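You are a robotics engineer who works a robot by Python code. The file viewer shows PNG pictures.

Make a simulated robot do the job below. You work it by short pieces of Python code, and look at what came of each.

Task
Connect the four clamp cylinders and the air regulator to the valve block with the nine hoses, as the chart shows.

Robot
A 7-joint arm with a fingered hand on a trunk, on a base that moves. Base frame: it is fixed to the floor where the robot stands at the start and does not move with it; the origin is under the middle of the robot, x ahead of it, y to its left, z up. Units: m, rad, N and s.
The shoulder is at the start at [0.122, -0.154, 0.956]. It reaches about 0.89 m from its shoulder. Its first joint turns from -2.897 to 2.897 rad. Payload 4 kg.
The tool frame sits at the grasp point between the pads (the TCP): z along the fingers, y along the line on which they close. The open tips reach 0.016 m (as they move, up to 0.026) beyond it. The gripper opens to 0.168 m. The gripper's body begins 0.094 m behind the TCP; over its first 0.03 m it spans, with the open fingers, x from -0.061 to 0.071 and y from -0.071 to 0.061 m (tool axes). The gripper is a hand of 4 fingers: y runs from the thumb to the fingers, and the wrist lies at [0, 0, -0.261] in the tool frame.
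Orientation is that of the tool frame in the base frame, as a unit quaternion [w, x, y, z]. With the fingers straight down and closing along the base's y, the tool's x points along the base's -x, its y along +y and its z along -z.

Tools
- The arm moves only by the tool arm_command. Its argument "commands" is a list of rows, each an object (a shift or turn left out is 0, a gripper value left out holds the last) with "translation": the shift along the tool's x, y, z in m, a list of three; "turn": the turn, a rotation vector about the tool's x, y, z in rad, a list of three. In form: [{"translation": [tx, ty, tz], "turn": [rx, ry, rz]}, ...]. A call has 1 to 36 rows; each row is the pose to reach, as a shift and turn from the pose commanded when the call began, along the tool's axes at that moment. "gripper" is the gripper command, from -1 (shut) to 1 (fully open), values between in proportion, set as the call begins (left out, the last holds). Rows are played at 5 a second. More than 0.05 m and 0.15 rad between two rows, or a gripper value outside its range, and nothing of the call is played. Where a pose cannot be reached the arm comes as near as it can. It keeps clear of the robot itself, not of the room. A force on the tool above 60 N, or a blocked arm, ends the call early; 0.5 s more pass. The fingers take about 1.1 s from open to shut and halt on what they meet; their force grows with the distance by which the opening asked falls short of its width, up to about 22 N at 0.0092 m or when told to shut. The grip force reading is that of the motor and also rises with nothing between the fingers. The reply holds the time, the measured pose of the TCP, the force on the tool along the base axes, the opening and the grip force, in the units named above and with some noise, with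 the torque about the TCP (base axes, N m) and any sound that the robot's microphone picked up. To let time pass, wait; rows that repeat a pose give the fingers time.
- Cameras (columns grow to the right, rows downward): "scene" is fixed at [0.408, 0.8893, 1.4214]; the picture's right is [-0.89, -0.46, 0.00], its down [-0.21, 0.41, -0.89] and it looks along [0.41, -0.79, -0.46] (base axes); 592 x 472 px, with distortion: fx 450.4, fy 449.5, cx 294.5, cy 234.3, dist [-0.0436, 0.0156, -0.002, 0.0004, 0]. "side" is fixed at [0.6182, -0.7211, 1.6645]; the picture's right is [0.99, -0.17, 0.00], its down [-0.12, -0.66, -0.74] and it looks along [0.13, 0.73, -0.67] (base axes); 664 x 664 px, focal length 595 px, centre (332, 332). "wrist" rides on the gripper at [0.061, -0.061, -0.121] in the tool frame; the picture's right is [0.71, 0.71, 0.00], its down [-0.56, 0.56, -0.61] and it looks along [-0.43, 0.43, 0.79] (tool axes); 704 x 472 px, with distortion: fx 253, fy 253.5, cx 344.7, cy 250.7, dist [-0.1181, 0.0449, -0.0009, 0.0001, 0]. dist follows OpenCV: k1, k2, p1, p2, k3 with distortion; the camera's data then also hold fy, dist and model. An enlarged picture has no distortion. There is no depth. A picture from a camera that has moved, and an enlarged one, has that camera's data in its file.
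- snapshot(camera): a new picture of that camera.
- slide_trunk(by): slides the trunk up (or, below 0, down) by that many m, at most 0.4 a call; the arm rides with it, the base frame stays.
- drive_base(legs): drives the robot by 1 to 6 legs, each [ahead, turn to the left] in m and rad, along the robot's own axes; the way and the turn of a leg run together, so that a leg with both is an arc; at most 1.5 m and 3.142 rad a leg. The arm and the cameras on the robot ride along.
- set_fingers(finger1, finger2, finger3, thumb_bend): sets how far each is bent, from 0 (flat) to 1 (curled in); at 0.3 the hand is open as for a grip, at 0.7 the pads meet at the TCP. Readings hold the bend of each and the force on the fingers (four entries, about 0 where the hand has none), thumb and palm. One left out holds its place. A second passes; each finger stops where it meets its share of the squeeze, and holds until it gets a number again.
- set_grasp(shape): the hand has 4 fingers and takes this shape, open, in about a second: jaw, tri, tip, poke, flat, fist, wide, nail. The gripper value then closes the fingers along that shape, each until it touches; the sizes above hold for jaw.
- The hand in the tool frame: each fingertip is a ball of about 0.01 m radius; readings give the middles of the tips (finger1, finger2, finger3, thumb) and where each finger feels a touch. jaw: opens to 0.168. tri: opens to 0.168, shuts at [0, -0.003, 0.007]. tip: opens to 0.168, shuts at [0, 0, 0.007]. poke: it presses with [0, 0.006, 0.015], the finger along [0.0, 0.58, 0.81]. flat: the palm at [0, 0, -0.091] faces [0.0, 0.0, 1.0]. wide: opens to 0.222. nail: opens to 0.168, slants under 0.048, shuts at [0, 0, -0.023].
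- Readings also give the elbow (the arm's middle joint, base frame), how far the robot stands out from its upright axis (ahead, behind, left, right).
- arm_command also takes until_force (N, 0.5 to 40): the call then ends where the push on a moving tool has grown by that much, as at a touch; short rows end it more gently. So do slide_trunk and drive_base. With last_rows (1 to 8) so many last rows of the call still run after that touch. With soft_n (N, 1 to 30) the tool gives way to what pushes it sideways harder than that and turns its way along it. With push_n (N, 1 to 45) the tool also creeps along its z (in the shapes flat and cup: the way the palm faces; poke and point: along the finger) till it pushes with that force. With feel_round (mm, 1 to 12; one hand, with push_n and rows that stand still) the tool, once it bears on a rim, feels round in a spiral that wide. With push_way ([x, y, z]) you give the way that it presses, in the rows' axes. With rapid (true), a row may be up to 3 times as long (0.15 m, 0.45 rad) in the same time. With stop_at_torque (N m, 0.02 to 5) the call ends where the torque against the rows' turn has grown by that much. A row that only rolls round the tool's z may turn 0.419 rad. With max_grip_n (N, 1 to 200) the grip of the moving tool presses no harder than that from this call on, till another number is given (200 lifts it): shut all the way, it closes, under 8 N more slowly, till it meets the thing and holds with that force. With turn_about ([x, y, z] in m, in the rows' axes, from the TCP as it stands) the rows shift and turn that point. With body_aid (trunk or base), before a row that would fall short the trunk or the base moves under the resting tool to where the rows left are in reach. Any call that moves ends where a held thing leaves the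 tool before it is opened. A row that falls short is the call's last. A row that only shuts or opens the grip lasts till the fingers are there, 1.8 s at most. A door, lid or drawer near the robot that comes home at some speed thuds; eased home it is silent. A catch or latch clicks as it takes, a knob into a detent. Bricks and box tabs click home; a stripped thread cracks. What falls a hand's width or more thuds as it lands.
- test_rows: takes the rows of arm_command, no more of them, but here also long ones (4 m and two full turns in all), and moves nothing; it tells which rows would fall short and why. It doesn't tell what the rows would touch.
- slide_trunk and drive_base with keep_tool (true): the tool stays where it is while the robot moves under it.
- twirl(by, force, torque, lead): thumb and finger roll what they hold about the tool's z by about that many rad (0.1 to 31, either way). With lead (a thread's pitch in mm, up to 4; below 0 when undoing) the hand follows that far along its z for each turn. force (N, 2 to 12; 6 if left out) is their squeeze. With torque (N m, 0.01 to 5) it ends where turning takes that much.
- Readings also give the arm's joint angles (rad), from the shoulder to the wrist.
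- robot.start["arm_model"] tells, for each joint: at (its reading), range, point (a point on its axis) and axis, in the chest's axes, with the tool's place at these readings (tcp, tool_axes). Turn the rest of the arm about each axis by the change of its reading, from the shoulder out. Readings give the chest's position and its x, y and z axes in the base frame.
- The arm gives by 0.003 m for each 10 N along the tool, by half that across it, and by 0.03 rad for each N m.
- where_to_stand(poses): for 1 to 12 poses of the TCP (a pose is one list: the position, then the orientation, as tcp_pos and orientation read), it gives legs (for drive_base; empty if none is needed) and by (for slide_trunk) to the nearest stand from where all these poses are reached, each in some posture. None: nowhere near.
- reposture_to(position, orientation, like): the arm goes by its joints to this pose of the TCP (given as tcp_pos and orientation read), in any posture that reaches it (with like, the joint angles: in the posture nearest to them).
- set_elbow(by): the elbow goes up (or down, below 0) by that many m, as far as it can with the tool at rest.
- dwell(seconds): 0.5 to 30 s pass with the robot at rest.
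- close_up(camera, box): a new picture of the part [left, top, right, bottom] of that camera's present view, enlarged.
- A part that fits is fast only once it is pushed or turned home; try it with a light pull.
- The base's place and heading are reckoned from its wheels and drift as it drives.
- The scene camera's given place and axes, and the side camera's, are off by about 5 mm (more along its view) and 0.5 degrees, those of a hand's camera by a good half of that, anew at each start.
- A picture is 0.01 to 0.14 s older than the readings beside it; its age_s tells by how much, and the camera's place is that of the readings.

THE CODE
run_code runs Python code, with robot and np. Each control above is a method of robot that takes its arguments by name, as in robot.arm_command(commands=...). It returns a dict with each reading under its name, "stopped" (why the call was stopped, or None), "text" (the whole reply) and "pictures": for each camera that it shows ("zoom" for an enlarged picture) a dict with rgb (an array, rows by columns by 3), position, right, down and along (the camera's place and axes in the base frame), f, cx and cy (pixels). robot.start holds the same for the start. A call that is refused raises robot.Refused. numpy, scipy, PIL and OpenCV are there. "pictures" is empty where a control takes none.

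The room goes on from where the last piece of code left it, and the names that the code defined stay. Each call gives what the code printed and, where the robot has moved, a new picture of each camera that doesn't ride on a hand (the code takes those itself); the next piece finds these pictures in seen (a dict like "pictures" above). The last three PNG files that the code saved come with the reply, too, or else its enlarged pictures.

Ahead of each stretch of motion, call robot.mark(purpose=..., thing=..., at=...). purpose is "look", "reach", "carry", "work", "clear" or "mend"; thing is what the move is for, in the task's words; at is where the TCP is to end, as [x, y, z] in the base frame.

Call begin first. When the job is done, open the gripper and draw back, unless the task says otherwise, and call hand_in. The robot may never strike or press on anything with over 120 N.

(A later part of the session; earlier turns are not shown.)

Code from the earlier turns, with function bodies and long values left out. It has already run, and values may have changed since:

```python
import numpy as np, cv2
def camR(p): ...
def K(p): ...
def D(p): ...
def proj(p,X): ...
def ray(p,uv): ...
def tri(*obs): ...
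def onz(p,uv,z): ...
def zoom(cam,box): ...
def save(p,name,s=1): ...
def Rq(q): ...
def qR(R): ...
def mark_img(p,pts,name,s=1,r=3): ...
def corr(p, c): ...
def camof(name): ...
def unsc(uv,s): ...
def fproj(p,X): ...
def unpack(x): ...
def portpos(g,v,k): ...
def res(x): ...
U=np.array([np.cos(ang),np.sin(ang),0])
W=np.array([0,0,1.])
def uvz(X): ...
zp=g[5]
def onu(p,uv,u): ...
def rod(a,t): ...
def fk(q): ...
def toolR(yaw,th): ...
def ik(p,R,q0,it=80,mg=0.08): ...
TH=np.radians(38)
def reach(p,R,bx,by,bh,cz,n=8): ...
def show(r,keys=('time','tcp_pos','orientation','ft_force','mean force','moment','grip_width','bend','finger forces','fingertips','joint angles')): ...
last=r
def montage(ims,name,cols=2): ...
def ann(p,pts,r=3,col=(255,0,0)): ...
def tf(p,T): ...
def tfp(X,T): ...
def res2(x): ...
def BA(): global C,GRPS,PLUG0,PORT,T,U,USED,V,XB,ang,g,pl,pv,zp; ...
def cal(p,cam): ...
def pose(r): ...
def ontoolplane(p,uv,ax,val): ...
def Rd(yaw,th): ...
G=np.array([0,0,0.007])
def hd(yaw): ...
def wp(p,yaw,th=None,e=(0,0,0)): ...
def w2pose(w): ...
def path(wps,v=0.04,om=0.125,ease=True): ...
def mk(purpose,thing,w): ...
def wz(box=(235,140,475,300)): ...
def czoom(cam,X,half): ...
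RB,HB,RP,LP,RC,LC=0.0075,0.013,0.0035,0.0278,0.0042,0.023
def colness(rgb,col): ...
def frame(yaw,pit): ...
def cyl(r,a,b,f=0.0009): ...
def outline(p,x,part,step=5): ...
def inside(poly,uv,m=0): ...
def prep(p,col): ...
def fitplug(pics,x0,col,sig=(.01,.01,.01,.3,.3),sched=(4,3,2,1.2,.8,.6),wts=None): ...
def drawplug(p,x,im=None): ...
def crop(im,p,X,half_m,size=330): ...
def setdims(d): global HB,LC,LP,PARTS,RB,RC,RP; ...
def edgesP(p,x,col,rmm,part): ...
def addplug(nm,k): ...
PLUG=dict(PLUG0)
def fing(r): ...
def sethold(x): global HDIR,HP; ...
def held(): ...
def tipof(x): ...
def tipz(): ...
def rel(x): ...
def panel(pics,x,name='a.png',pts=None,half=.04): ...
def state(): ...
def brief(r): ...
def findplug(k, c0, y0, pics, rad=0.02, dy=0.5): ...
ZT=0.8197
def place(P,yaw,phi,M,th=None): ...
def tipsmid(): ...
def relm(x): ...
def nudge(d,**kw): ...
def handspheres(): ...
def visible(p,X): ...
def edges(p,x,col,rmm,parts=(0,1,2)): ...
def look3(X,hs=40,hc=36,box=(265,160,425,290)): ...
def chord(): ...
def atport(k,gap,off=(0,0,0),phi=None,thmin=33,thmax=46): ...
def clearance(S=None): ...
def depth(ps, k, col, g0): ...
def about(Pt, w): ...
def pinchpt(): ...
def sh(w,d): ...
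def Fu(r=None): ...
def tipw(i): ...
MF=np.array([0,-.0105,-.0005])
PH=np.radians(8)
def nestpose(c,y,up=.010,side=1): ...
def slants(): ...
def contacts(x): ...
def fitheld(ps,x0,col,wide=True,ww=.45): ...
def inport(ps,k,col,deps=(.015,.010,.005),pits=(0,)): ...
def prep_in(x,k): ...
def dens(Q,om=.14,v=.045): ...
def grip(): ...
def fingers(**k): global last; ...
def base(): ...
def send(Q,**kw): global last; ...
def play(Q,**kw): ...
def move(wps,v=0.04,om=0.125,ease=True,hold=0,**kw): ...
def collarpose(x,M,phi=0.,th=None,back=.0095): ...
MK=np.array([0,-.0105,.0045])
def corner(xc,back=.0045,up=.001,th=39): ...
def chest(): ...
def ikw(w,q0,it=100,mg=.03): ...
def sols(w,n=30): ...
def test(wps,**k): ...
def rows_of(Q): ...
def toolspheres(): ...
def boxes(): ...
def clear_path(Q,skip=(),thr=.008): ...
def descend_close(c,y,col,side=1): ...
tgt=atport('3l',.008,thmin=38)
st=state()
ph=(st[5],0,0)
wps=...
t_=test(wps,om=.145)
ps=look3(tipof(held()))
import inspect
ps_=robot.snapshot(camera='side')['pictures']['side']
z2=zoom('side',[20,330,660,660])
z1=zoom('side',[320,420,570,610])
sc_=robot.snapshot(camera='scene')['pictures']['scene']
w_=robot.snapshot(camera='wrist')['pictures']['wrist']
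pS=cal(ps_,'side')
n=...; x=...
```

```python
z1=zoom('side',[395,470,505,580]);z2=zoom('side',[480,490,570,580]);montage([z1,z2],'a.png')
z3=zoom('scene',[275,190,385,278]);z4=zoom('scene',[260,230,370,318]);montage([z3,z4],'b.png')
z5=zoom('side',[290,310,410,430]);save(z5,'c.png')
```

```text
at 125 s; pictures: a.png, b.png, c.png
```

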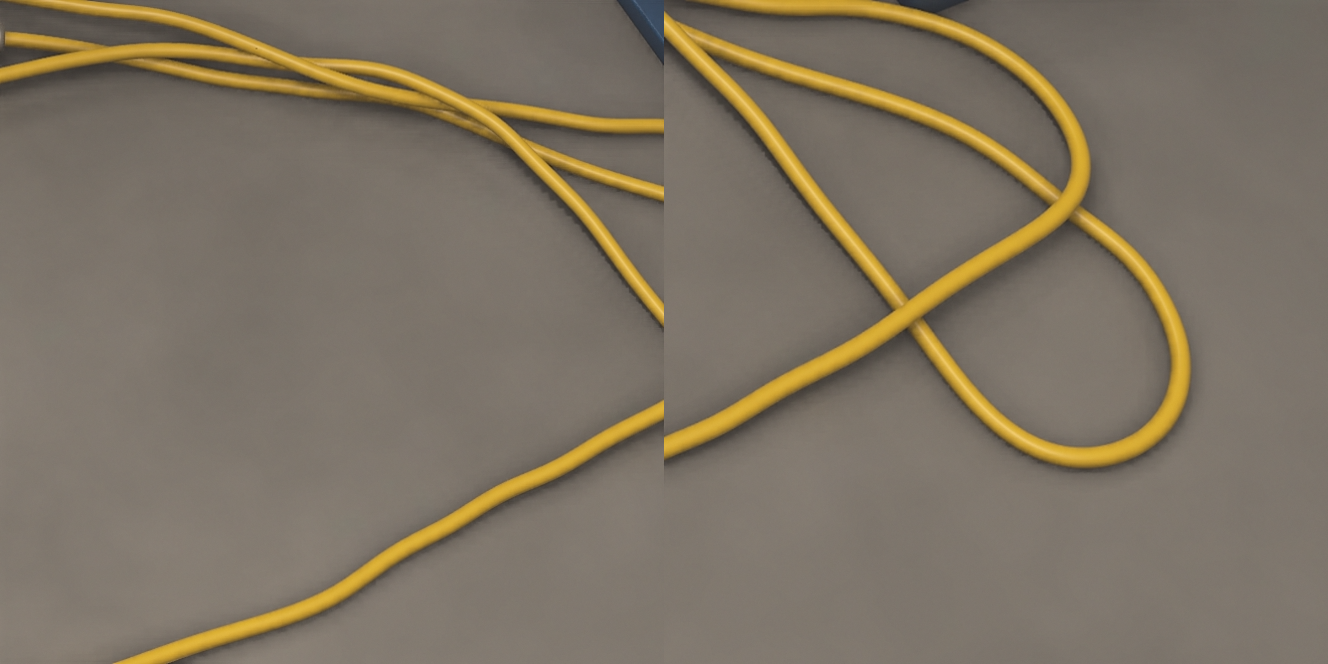

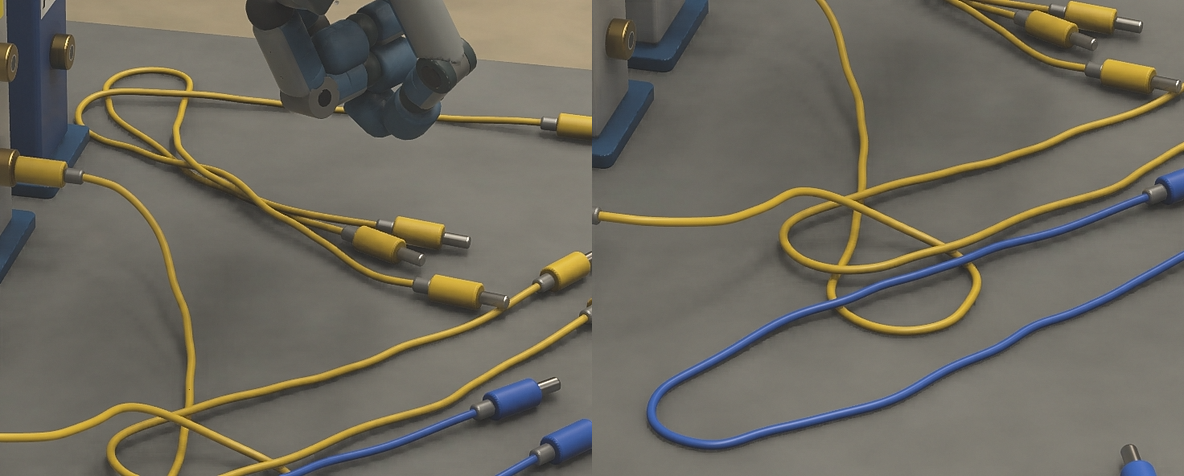

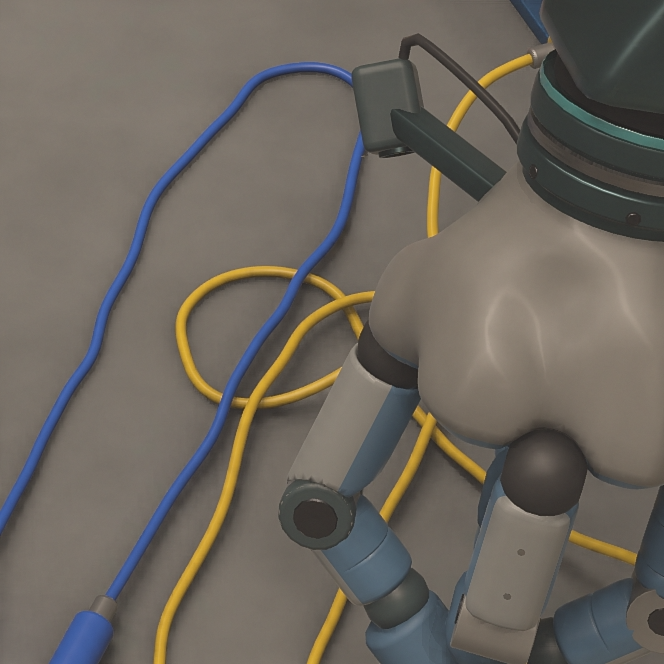

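```python
import types
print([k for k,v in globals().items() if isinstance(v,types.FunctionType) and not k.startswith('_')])
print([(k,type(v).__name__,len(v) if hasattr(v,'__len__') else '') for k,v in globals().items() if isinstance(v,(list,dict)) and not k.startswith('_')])
print(last['text']);grip()
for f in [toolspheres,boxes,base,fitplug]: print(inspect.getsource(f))
```

```text
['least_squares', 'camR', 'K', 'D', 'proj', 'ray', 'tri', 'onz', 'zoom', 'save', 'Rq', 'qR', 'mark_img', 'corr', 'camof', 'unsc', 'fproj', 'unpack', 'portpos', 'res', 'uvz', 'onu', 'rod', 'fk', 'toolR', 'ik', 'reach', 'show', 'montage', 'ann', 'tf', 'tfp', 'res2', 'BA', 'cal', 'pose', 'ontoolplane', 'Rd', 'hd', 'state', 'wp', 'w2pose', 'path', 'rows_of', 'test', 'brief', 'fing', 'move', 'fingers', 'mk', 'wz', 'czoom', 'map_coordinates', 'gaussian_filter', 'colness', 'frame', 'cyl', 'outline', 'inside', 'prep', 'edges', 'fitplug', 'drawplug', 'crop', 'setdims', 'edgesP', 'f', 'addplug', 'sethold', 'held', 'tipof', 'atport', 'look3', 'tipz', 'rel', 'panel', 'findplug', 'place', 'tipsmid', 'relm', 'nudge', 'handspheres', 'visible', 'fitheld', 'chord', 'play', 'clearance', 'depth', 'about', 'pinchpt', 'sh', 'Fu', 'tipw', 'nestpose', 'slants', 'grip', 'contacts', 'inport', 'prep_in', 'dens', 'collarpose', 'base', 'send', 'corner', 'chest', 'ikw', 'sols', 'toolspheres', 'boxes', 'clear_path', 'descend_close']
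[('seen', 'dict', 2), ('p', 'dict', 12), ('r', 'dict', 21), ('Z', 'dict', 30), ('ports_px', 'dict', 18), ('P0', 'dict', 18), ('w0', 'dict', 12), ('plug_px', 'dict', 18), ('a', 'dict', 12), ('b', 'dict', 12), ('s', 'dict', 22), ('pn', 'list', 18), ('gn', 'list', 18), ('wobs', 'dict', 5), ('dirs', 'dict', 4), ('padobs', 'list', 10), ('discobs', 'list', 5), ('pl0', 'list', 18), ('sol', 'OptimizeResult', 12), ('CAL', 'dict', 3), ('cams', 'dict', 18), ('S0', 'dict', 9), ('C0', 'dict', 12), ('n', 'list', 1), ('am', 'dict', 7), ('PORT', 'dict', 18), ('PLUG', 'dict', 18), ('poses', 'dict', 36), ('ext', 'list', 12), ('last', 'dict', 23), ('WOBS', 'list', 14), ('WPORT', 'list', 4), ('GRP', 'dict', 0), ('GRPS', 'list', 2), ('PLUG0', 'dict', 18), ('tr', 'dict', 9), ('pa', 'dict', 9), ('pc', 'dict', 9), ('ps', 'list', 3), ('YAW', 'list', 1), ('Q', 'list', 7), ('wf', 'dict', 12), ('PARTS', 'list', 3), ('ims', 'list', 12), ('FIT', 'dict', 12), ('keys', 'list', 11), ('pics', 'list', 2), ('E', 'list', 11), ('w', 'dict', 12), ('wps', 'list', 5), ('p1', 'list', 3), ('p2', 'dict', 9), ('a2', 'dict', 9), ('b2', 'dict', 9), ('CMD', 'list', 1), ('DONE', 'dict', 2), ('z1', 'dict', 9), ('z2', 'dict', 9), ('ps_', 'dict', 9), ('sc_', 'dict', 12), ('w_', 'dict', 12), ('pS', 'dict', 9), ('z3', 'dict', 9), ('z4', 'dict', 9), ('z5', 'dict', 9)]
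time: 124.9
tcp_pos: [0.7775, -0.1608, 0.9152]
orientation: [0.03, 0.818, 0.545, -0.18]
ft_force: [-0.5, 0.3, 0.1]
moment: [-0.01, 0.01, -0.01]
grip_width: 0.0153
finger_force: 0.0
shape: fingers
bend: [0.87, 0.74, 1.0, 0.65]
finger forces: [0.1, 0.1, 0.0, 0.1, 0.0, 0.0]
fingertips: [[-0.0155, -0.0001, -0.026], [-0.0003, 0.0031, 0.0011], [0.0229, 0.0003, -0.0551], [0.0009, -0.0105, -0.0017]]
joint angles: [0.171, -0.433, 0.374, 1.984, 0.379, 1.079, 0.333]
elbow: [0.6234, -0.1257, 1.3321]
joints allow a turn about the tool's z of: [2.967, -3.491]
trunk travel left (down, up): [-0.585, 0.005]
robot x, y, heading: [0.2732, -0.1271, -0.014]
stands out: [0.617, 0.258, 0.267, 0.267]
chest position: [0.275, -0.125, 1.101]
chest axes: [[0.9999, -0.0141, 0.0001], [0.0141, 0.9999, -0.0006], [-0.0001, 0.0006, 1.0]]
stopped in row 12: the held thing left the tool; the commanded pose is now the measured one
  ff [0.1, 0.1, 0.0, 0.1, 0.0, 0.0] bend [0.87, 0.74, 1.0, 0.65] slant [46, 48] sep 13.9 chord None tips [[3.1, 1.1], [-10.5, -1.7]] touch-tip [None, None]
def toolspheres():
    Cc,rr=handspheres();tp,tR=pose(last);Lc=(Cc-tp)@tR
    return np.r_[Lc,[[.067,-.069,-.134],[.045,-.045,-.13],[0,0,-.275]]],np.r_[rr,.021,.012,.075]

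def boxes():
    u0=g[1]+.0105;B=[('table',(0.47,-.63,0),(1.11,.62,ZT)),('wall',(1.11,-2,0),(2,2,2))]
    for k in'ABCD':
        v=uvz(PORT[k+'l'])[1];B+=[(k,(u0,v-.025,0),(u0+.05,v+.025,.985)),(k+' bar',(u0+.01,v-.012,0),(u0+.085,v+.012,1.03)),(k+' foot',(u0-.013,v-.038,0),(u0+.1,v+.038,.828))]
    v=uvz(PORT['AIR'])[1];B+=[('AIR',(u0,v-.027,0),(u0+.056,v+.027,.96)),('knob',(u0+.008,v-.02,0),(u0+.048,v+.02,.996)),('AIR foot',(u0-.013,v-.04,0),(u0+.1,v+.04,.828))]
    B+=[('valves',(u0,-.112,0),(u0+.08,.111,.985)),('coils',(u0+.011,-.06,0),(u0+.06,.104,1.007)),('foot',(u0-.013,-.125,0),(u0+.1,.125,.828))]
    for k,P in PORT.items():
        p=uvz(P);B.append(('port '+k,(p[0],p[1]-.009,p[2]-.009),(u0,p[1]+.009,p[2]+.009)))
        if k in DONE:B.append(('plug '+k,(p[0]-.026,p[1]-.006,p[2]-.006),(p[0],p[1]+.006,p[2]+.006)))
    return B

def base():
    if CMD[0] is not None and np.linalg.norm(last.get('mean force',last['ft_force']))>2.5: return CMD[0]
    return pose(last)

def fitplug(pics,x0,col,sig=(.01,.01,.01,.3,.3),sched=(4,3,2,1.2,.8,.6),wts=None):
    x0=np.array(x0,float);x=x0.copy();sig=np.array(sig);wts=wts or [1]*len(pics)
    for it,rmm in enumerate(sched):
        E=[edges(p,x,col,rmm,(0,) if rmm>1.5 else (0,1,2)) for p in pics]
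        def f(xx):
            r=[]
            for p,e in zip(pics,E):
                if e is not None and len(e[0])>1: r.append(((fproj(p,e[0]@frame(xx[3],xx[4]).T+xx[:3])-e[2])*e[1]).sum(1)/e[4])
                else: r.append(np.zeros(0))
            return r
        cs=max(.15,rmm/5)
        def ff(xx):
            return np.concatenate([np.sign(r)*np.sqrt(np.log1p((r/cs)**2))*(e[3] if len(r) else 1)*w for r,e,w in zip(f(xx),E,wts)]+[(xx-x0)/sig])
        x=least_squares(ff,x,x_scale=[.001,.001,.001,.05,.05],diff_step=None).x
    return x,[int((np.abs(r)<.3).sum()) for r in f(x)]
at 125 s; pictures: none, as the robot has not moved
```

```python
LOG=[]
def getplug(k,rad=.008,dy=.25,px=None,y0=None):
    c0,y=PLUG[k]
    if px is not None: c0=onz(pS,px,zp)
    if y0 is not None: y=np.radians(y0)
    pics=[czoom('side',c0,40),czoom('scene',c0,36)];S=handspheres()
    for p in pics:p['_sph']=S
    x,n=findplug(k,c0,y,pics,rad,dy);print(k,uvz(x[:3]),np.degrees(x[3:]).round(1),n);return x,n,pics
x,n,pics=getplug('Y4a');c,y=x[:3].copy(),x[3];c[2]=zp
w1=nestpose(c,y,.0135);wa=sh(w1,W*.045);wa[4]=np.radians(32)
wps=[wa,w1];print(test(wps,om=.14),clear_path(path(wps)))
mk('mend','yellow hose plug that slipped',w1)
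fingers(finger2=.73,thumb_bend=.55)
move(wps,om=.14)
print('tips',tipz());ps=look3(c);x,n=fitheld(ps,np.r_[c,y,0],'Y',False);print(uvz(x[:3]-c),np.degrees(x[3]-y),n,relm(x));panel(ps,x)
tp,tR=pose(last);print('plug in tool',(tR.T@(x[:3]-tp)*1e3).round(1),'err',uvz(state()[:3]-w1[:3])*1e3)
```

```text
Y4a [ 0.6875 -0.2989  0.8268] [-183.2    3.1] [124, 71]
(11, 'every row is in reach') {'table': (5.0, 'row', 11, 'part', 12)}
  ff [0.0, 0.1, 0.1, 0.1, 0.0, 0.0] bend [0.87, 0.73, 1.0, 0.55] slant [45, 28] sep 45.0 chord None tips [[2.8, 2.2], [-42.0, 6.3]] touch-tip [None, None]
t 128.5 G uvz [ 0.6826 -0.3093  0.8339] yaw/tilt/roll [-183.1   38.     7.9] F [0.1, -0.1, 0.6]  q [-0.02  0.23  0.79  1.76 -0.11  1.26  1.54]
tips [10.6 12.5]
[ 0.0008 -0.0005  0.0001] -0.8068478292068906 [53, 32, 14] ('plug from tips ahead/left/up', array([  0.4,   8. , -11.3]), 'yaw/pitch', array([-0.9,  2.6]))
plug in tool [  6.7 -10.5  12.3] err [-0.0458  0.0309  0.6976]
at 128 s; pictures: scene, side, a.png
```

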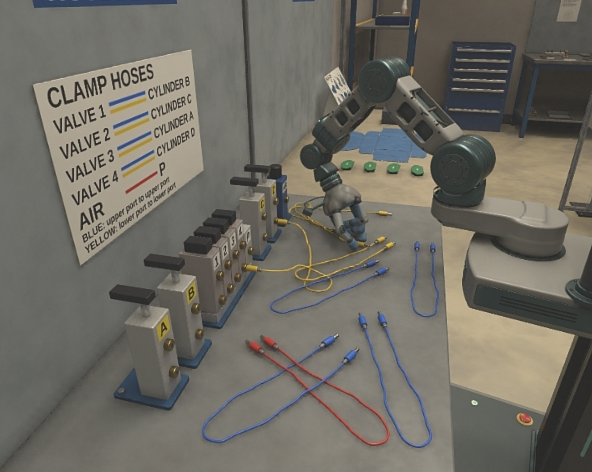

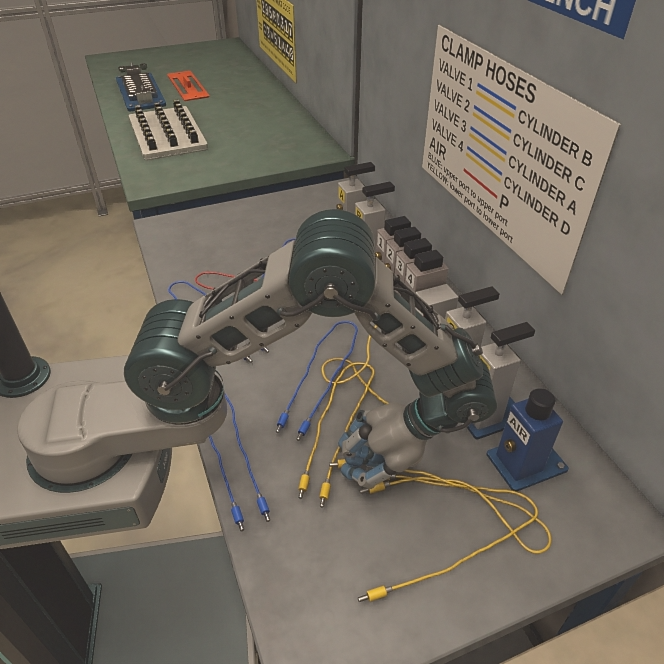

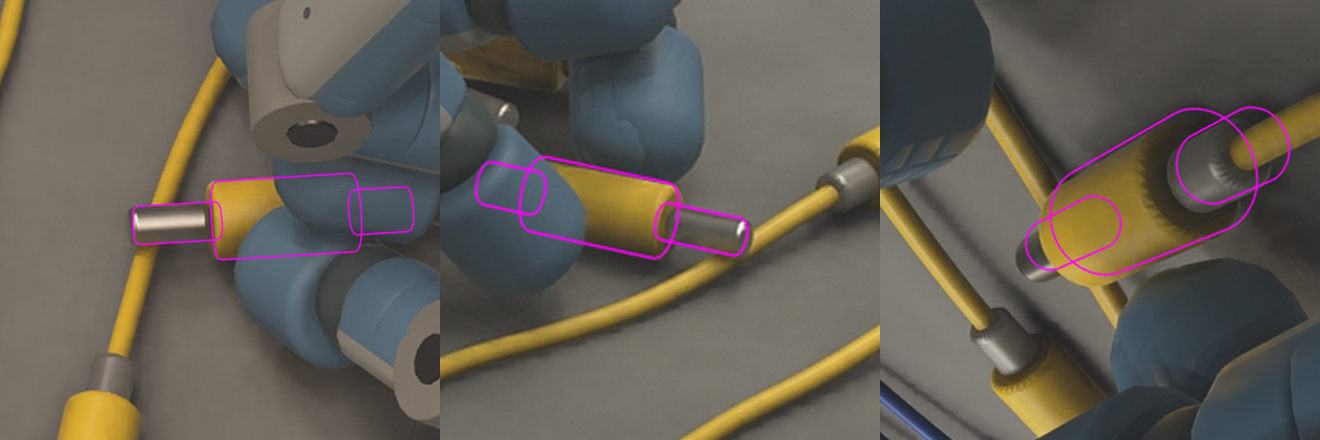

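```python
def intool(P):
    tp,tR=pose(last);return tR.T@(P-tp)
def settle(c,y,hz=.0066,ty=-.013,back=.001):
    # last step down: lowest tip hz over the plug's axis, plug at tool y = ty, pinch 'back' behind its middle
    st=state();tp,tR=pose(last);l=np.cross(W,hd(y));d=-W*(tipz().min()/1e3-hz)
    Mf=tp+tR@np.array([0,-.014,.001]);d=d+hd(y)*((c-Mf)@hd(y)-back)
    yy=(tR.T@(c-tp-d))[1];d=d+l*(yy-ty)/(tR[:,1]@l);return sh(st,d)
def pinch_report(c,y,col):
    ps=look3(c);x,n=fitheld(ps,np.r_[c,y,0],col,False);print('tips',tipz(),Fu(),relm(x),n,contacts(x));sethold(x);panel(ps,x);return ps,x
w=settle(c,y,back=.0025);print(uvz(w[:3]-state()[:3])*1e3)
mk('reach','yellow hose plug',w)
move([w],v=.005,ease=False);print('tips',tipz(),(intool(c)*1e3).round(1),last['finger forces'])
if tipz().min()>5.9 and tipz().min()<7.6:
    fingers(finger2=1.0,thumb_bend=1.0);ps,x=pinch_report(c,y,'Y')
```

```text
[-0.8034 -1.7928 -4.    ]
t 129.0 G uvz [ 0.683  -0.3102  0.8288] yaw/tilt/roll [-183.    37.8    8.2] F [-0.6, 0.1, 0.5]  q [-0.02  0.23  0.8   1.76 -0.1   1.25  1.53]
tips [5.5 7.6] [  2.4 -11.8   9.5] [0.1, 0.0, 0.0, 0.0, 0.1, 0.0]
at 129 s; pictures: scene, side
```

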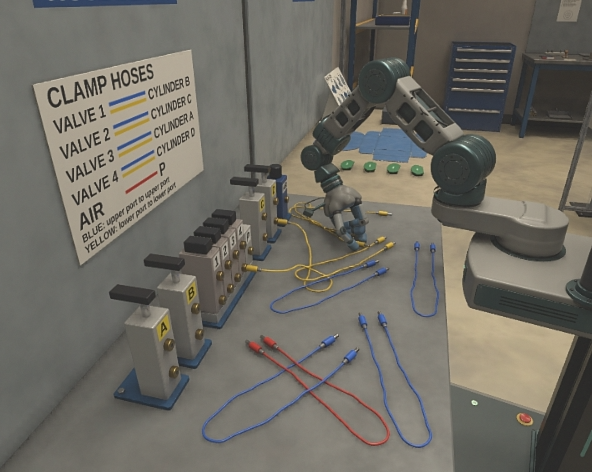

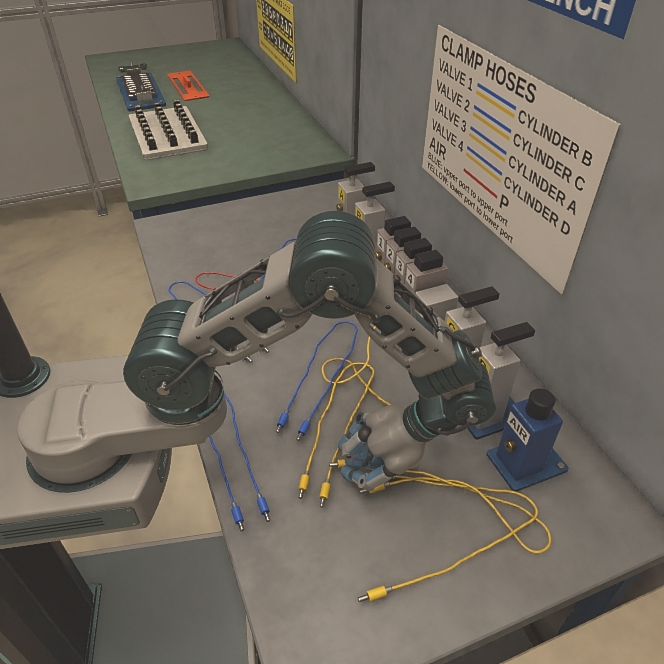

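```python
fingers(finger2=1.0,thumb_bend=1.0);ps,x=pinch_report(c,y,'Y')
```

```text
ff [0.0, 16.2, 0.0, 0.0, 18.4, 0.0] bend [0.87, 0.75, 1.0, 0.63] slant [48, 45] sep 17.2 chord 12.4 tips [[1.3, -0.3], [-15.9, 0.1]] touch-tip [[4.7, -3.1, 8.7], [4.7, 1.7, 9.1]]
tips [10.3 11.7] [-0.1  0.6  3. ] ('plug from tips ahead/left/up', array([  0.6,  -1.5, -11.3]), 'yaw/pitch', array([-8.3, -1.2])) [53, 27, 20] [{'ax': (1.0), 'rad': (6.1), 'ang': 14}, {'ax': (1.7), 'rad': (6.8), 'ang': 17}]
at 130 s; pictures: scene, side, a.png
```

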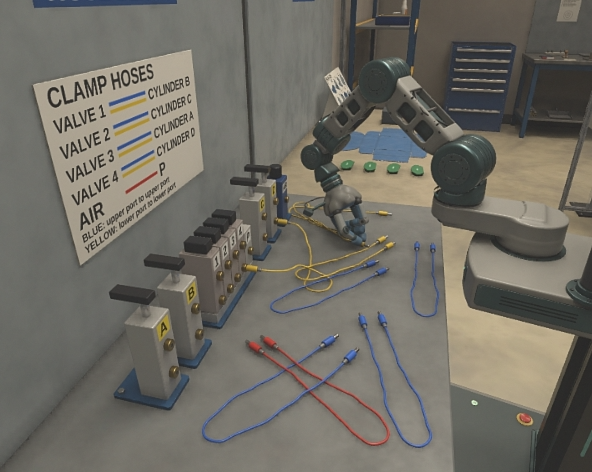

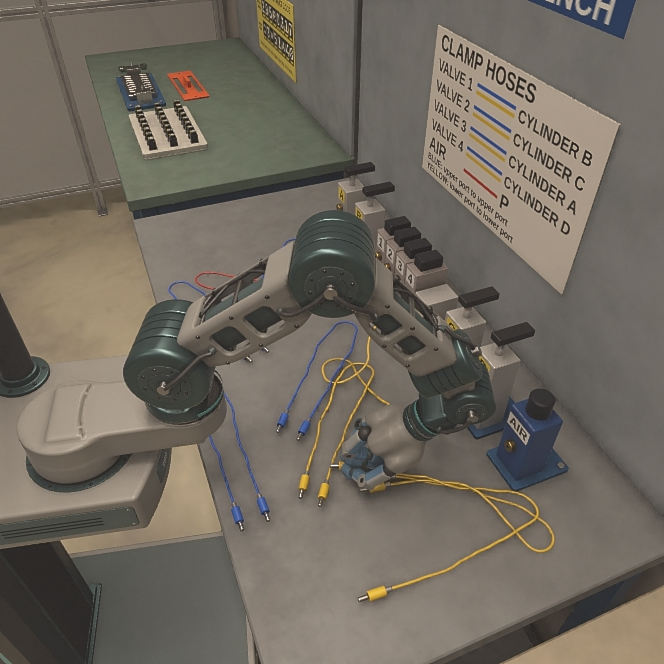

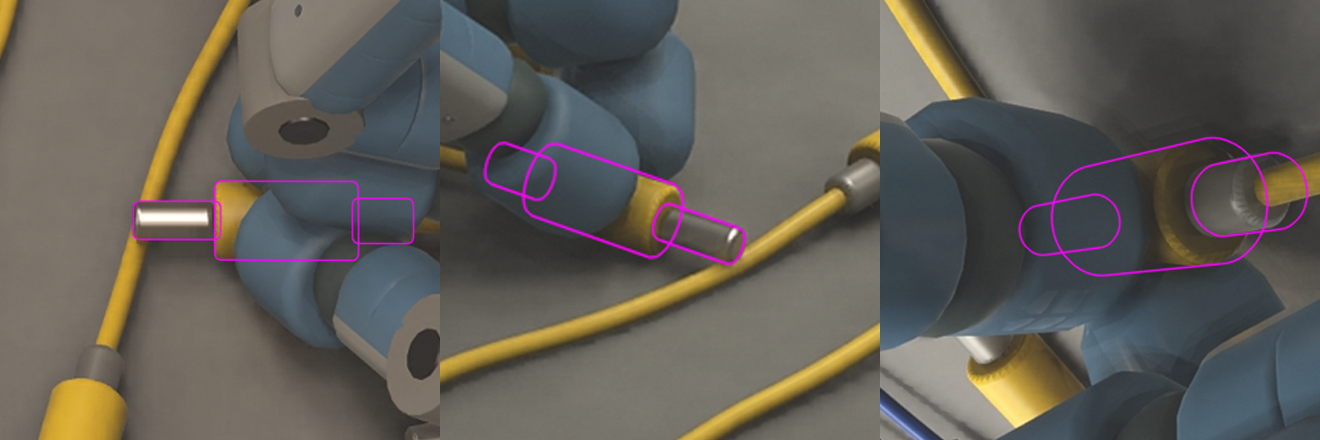

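```python
last=robot.dwell(seconds=0.5);grip();print(last['time'],tipz(),Fu(),contacts(x))
print(robot.start['text'][:3000])
```

```text
ff [0.0, 16.9, 0.0, 0.0, 19.0, 0.1] bend [0.87, 0.74, 1.0, 0.63] slant [48, 45] sep 17.2 chord 12.0 tips [[1.3, -0.3], [-15.9, 0.1]] touch-tip [[4.7, -3.4, 8.1], [4.3, 1.8, 8.5]]
130.9 [10.4 11.7] [-0.1  2.2  7.5] [{'ax': (0.5), 'rad': (5.8), 'ang': 21}, {'ax': (1.6), 'rad': (7.1), 'ang': 23}]
time: 0.0
tcp_pos: [0.4076, -0.2919, 0.9863]
orientation: [0.0, 0.0, 1.0, 0.0]
ft_force: [-0.7, 0.5, -0.2]
moment: [0.0, 0.0, 0.02]
grip_width: 0.1681
finger_force: 0.1
shape: jaw
bend: [0.3, 0.3, 0.3, 0.3]
finger forces: [0.0, 0.0, 0.0, 0.0, 0.0, 0.1]
fingertips: [[0.0932, 0.0008, 0.0077], [0.0003, 0.0933, 0.0074], [-0.0927, 0.0002, 0.0065], [-0.0001, -0.0927, 0.0064]]
joint angles: [1.185, -0.74, -0.016, 1.883, 0.0, 1.272, -2.018]
elbow: [0.1522, -0.1658, 1.2987]
trunk travel left (down, up): [-0.519, 0.071]
robot x, y, heading: [0.001, -0.0021, 0.003]
stands out: [0.513, 0.255, 0.267, 0.395]
chest position: [0.0002, 0.0002, 1.0356]
chest axes: [[1.0, 0.0, 0.0], [0.0, 1.0, 0.0001], [0.0, -0.0001, 1.0]]
at 131 s; pictures: scene, side
```

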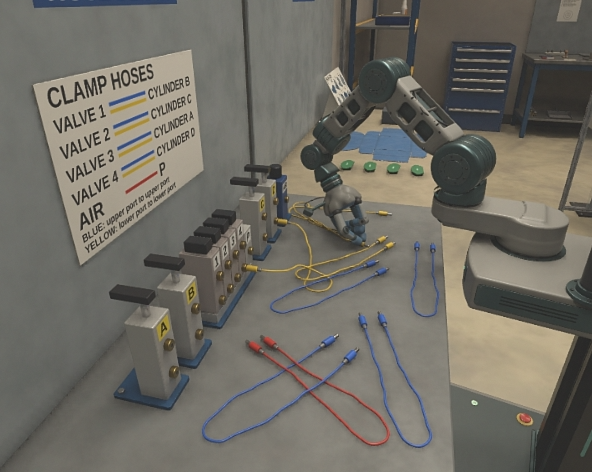

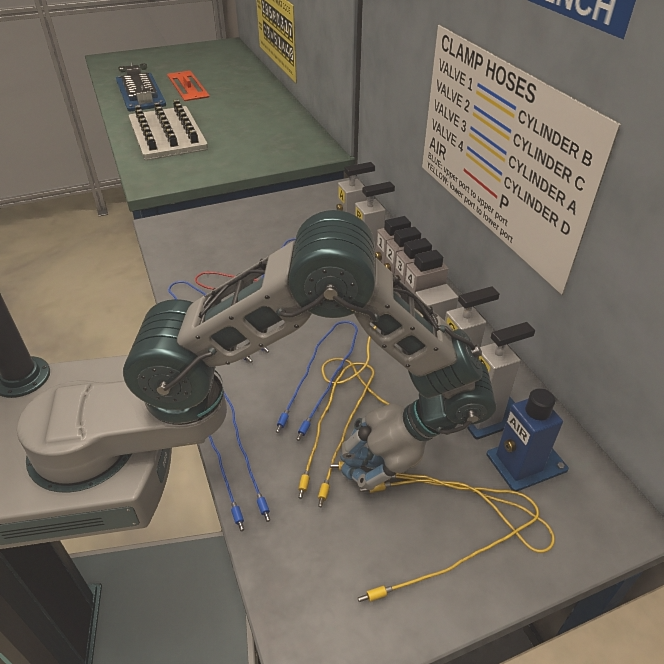

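```python
L1,L2=.0563,.0604
def jang(r,z):
    Dv=np.array([r-.045,z+.097]);mid=np.arccos(np.clip((Dv@Dv-L1*L1-L2*L2)/(2*L1*L2),-1,1));pr=np.arctan2(Dv[0],Dv[1])+np.arctan2(L2*np.sin(mid),L1+L2*np.cos(mid));return np.array([pr,mid])
def jtip(j): return np.array([.045+L1*np.sin(j[0])+L2*np.sin(j[0]-j[1]),-.097+L1*np.cos(j[0])+L2*np.cos(j[0]-j[1])])
for b,r_,z_ in [(.3,93.2,7),(.55,42,6.3),(.7,10,7),(.73,2.8,2.2),(.87,-15.5,-26),(1,-22.9,-55.1),('f2 loaded',1.3,-.3),('th loaded',15.9,.1),('best f2',-2.6,-2.7),('best th',25,4.5)]:
    print(b,np.degrees(jang(r_/1e3,z_/1e3)).round(1))
z=wz((230,130,470,300));save(z,'a.png')
montage([czoom('side',c+W*.01,30),czoom('scene',c+W*.01,24)],'b.png')
```

```text
0.3 [36.1 21.6]
0.55 [27.1 55.4]
0.7 [ 2.  39.8]
0.73 [ 0.3 45.1]
0.87 [-2.  73.9]
1 [-9.3 93.8]
f2 loaded [ 1.2 49.2]
th loaded [14.2 59.4]
best f2 [-0.7 50.3]
best th [17.5 55.2]
at 131 s; pictures: a.png, b.png
```

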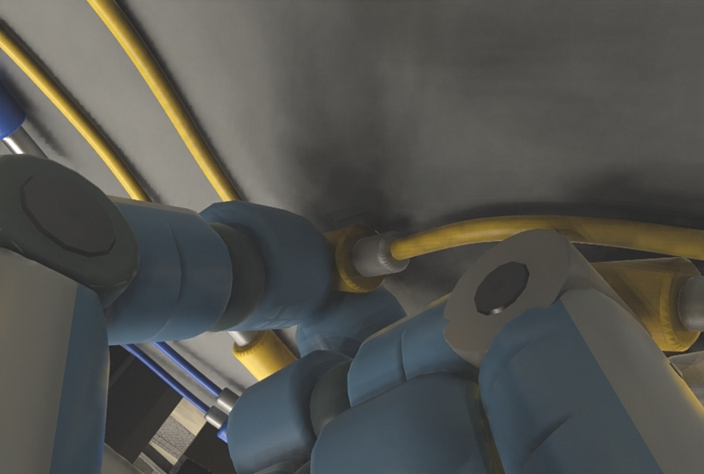

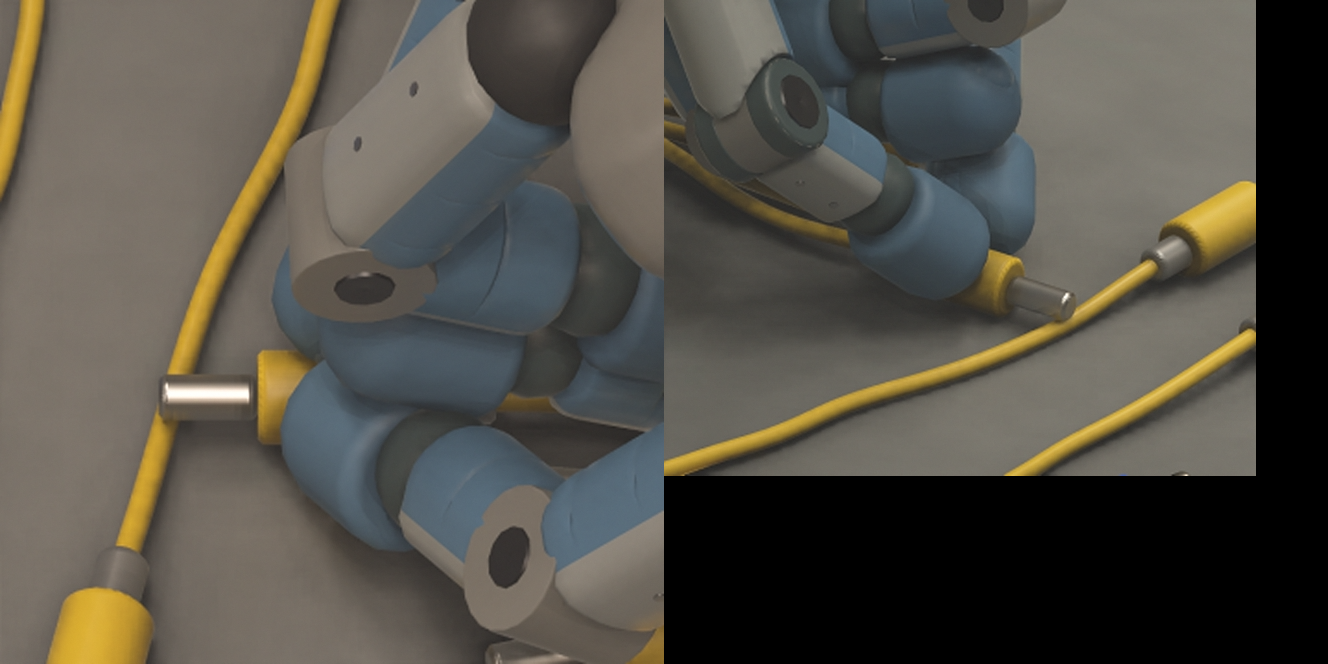

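```python
mk('mend','yellow hose plug',state())
fingers(finger2=.775,thumb_bend=.56)
if abs(last['bend'][1]-.775)>.012: fingers(finger2=.775)
ps=look3(c);x,n=fitheld(ps,np.r_[c,y,0],'Y',False);print(uvz(x[:3]-c),np.degrees(x[3]-y),n,relm(x),tipz());panel(ps,x)
```

```text
ff [0.1, 0.1, 0.1, 0.0, 0.0, 0.1] bend [0.87, 0.77, 1.0, 0.56] slant [53, 30] sep 37.8 chord None tips [[-2.5, -4.2], [-38.9, 6.1]] touch-tip [None, None]
[ 0.0041  0.     -0.0007] -6.993049939163441 [52, 33, 42] ('plug from tips ahead/left/up', array([ -0.7,   7.6, -11.2]), 'yaw/pitch', array([-7.2, -0.8])) [12.5  8.6]
at 132 s; pictures: scene, side, a.png
```

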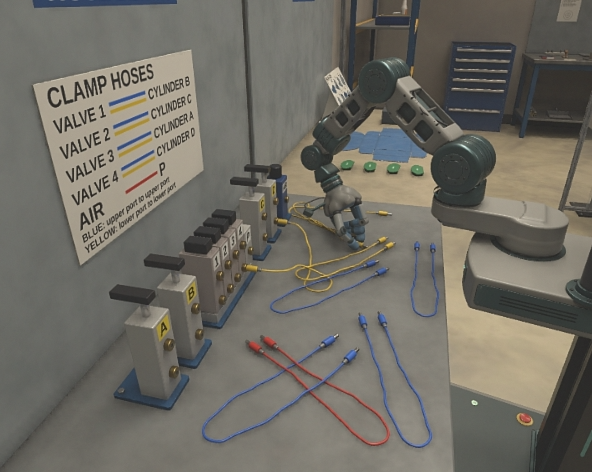

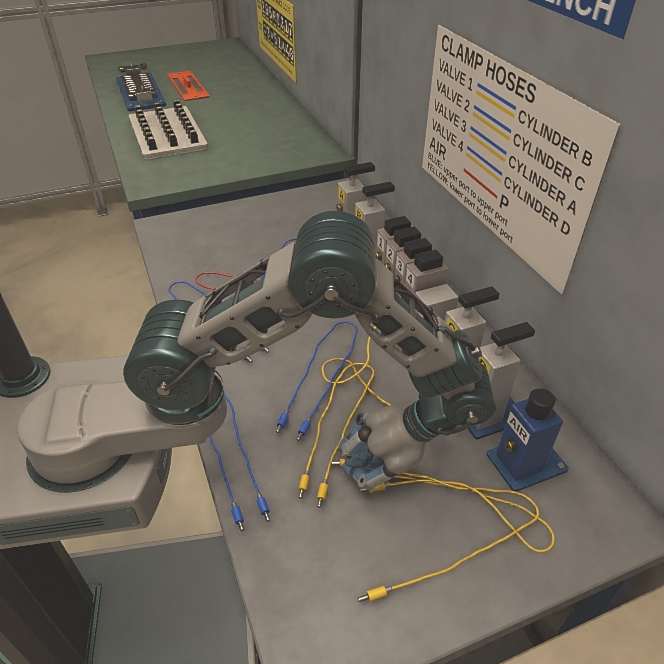

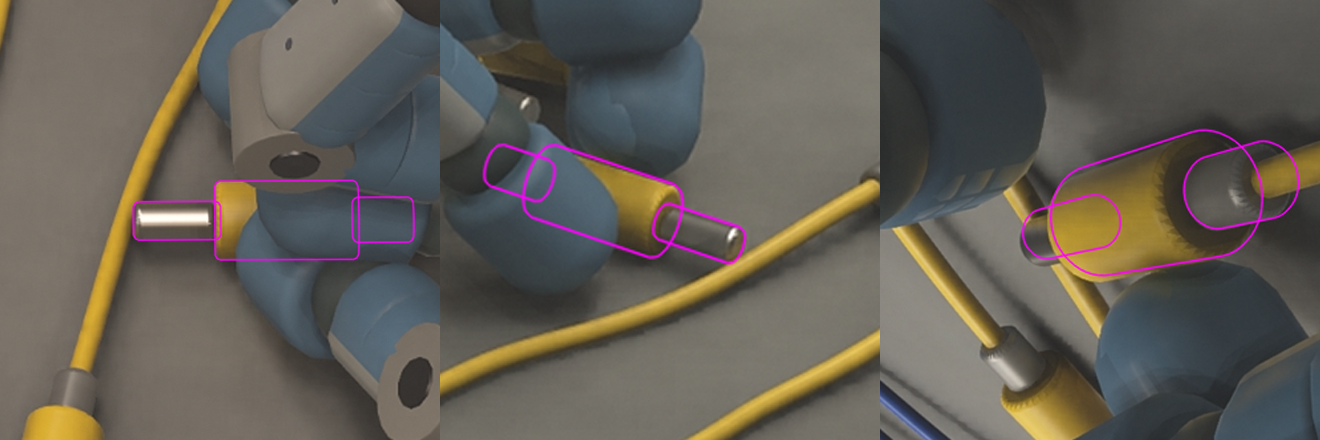

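```python
def nest2(c,y,roll=20,h2=.007,lat=.016,back=.002,th=None,T2=None):
    T2=np.array(last['fingertips'][1]) if T2 is None else T2
    return place(c+np.cross(W,hd(y))*lat+W*h2-hd(y)*back,y,np.radians(roll),T2,th)
def tiprel(c,y):
    tp,tR=pose(last);t=(np.array(last['fingertips'])@tR.T+tp)[[1,3]]-c;return (t@np.c_[hd(y),np.cross(W,hd(y)),W]*1e3).round(1).tolist()
c=x[:3].copy();c[2]=zp;y=x[3];y+=2*np.pi*np.round((state()[3]-y)/2/np.pi)
w=nest2(c,y,h2=.0076);wm=sh((state()+w)/2,W*.002);print(test([wm,w]),clear_path(path([wm,w]),thr=.01))
move([wm,w],v=.006,om=.08,ease=False);print(tiprel(c,y),last['finger forces'],Fu())
```

```text
(3, 'every row is in reach') {'table': (1.1, 'row', 2, 'part', 2)}
t 133.5 G uvz [ 0.6842 -0.314   0.8309] yaw/tilt/roll [-189.9   36.1   19.5] F [1.6, 1.8, 23.7]  q [-0.02  0.48  0.83  1.76 -0.45  1.22  1.74]
[[-6.2, 16.5, 13.5], [-6.6, -19.3, 15.1]] [32.5, 0.1, 0.1, 0.0, 0.0, 0.0] [ 1.9  1.4 23.7]
at 134 s; pictures: scene, side
```

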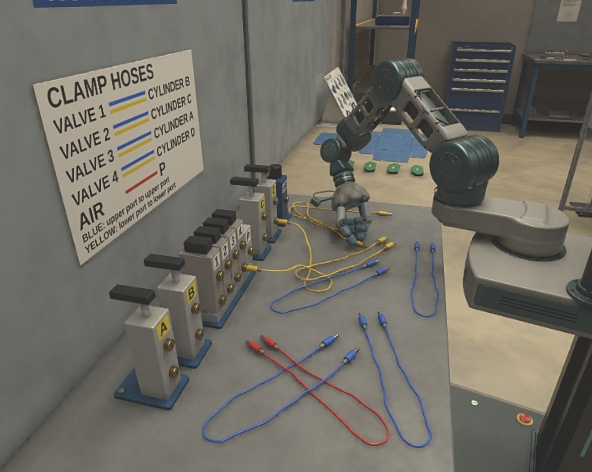

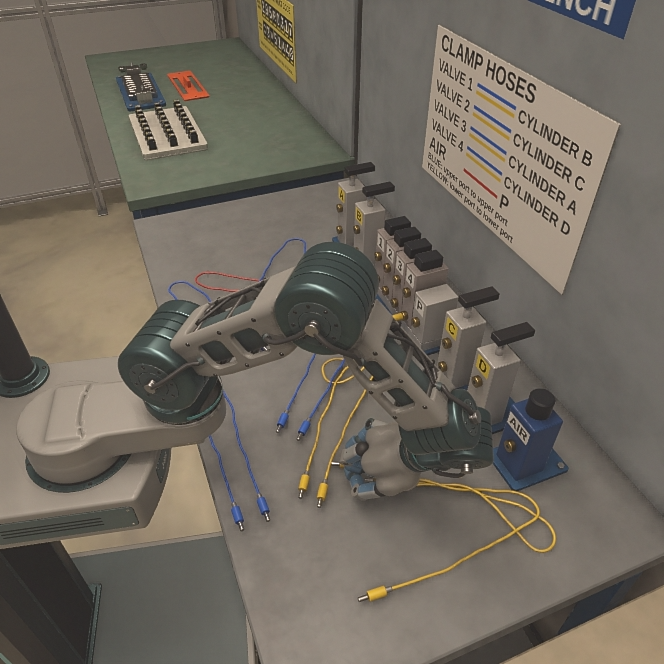

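```python
print(last['touch']);tp,tR=pose(last);Pt=tp+tR@np.array(last['touch'][0]);print('touch uvz',uvz(Pt),'Y3a',uvz(PLUG['Y3a'][0]),'Y3b',uvz(PLUG['Y3b'][0]))
S_=handspheres();print('knuckle',uvz(S_[0][2]),(tR.T@(S_[0][2]-tp)).round(4),'f3 knuckle',(tR.T@(S_[0][26]-tp)).round(4))
for th in (38,34,30,26):
    for ro in (8,14,20):
        w=nest2(c,y,ro,th=np.radians(th));p_,R_=w2pose(w);Lc,rr=toolspheres();q=Lc@R_.T+p_
        print(th,ro,'f1 knuckle ahead/left/over table',((q[2]-c)@hd(y)*1e3).round(0),((q[2]-c)@np.cross(W,hd(y))*1e3).round(0),((q[2,2]-rr[2]-ZT)*1e3).round(1),'| f3 knuckle',((q[26]-c)@np.c_[hd(y),np.cross(W,hd(y)),W]*1e3).round(0),'| f2 knuckle',((q[14]-c)@np.c_[hd(y),np.cross(W,hd(y)),W]*1e3).round(0))
```

```text
[[0.0409, 0.0032, -0.039], None, None, None]
touch uvz [ 0.7312 -0.3527  0.841 ] Y3a [ 0.7337 -0.3424  0.8265] Y3b [ 0.7156 -0.3596  0.8263]
knuckle [ 0.7326 -0.3507  0.8442] [ 0.0395 -0.     -0.041 ] f3 knuckle [-0.0374  0.     -0.0412]
38 8 f1 knuckle ahead/left/over table -55.0 25.0 4.8 | f3 knuckle [ 5. 25. 59.] | f2 knuckle [-20.  69.  30.]
38 14 f1 knuckle ahead/left/over table -54.0 29.0 3.8 | f3 knuckle [ 6. 29. 58.] | f2 knuckle [-16.  71.  26.]
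38 20 f1 knuckle ahead/left/over table -53.0 33.0 2.6 | f3 knuckle [ 7. 33. 57.] | f2 knuckle [-13.  74.  21.]
34 8 f1 knuckle ahead/left/over table -55.0 25.0 8.4 | f3 knuckle [ 9. 25. 58.] | f2 knuckle [-18.  69.  32.]
34 14 f1 knuckle ahead/left/over table -54.0 29.0 7.5 | f3 knuckle [10. 29. 57.] | f2 knuckle [-15.  71.  27.]
34 20 f1 knuckle ahead/left/over table -53.0 33.0 6.2 | f3 knuckle [11. 33. 56.] | f2 knuckle [-12.  74.  22.]
30 8 f1 knuckle ahead/left/over table -54.0 25.0 12.1 | f3 knuckle [13. 25. 57.] | f2 knuckle [-17.  69.  33.]
30 14 f1 knuckle ahead/left/over table -53.0 29.0 11.1 | f3 knuckle [13. 29. 56.] | f2 knuckle [-14.  71.  28.]
30 20 f1 knuckle ahead/left/over table -53.0 33.0 9.7 | f3 knuckle [14. 33. 55.] | f2 knuckle [-11.  74.  23.]
26 8 f1 knuckle ahead/left/over table -53.0 25.0 15.7 | f3 knuckle [16. 25. 56.] | f2 knuckle [-15.  69.  34.]
26 14 f1 knuckle ahead/left/over table -52.0 29.0 14.6 | f3 knuckle [17. 29. 55.] | f2 knuckle [-12.  71.  29.]
26 20 f1 knuckle ahead/left/over table -52.0 33.0 13.2 | f3 knuckle [17. 33. 54.] | f2 knuckle [-10.  74.  23.]
at 134 s; pictures: none, as the robot has not moved
```

```python
a=czoom('scene',Pt,30);b=wz((300,130,640,358));print(b['rgb'].shape)
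montage([ann(a,np.array([Pt])),ann(b,np.array([Pt]))],'a.png')
```

```text
(474, 704, 3)
at 134 s; pictures: a.png
```

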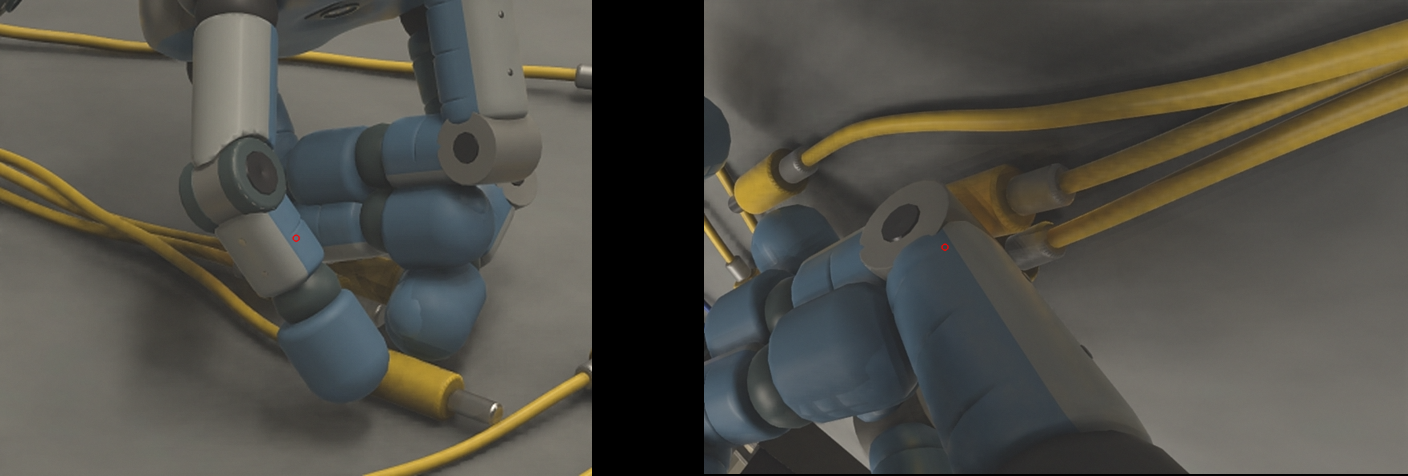

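```python
w=place(c+W*.027-hd(y)*.004,y,0,[0,0,.004],np.radians(34));print(test([w]))
wm=sh(state(),W*.012);wm[4]=np.radians(34)
move([wm,w],v=.015,om=.13,ease=False)
fingers(finger2=.56,thumb_bend=.775)
if abs(last['bend'][3]-.775)>.015: fingers(thumb_bend=.775)
ps=look3(c);x,n=fitheld(ps,np.r_[c,y,0],'Y',False);print(uvz(x[:3]-c),np.degrees(x[3]-y),n);panel(ps,x)
```

```text
(5, 'every row is in reach')
t 134.9 G uvz [ 0.695  -0.3027  0.8503] yaw/tilt/roll [-190.1   34.5    0.5] F [-0.8, -0.3, -0.7]  q [-0.09  0.25  0.7   1.8  -0.02  1.24  1.59]
  ff [0.0, 0.1, 0.0, 0.0, 0.1, 0.0] bend [0.88, 0.65, 1.0, 0.76] slant [40, 46] sep 20.2 chord None tips [[21.7, 3.6], [1.7, 1.0]] touch-tip [None, None]
  ff [0.0, 0.1, 0.0, 0.1, 0.0, 0.0] bend [0.88, 0.56, 1.0, 0.76] slant [29, 46] sep 37.6 chord None tips [[38.9, 6.7], [1.7, 1.0]] touch-tip [None, None]
[-0.0017 -0.0024 -0.0006] -4.189873988533545 [123, 65, 16]
at 137 s; pictures: scene, side, a.png
```

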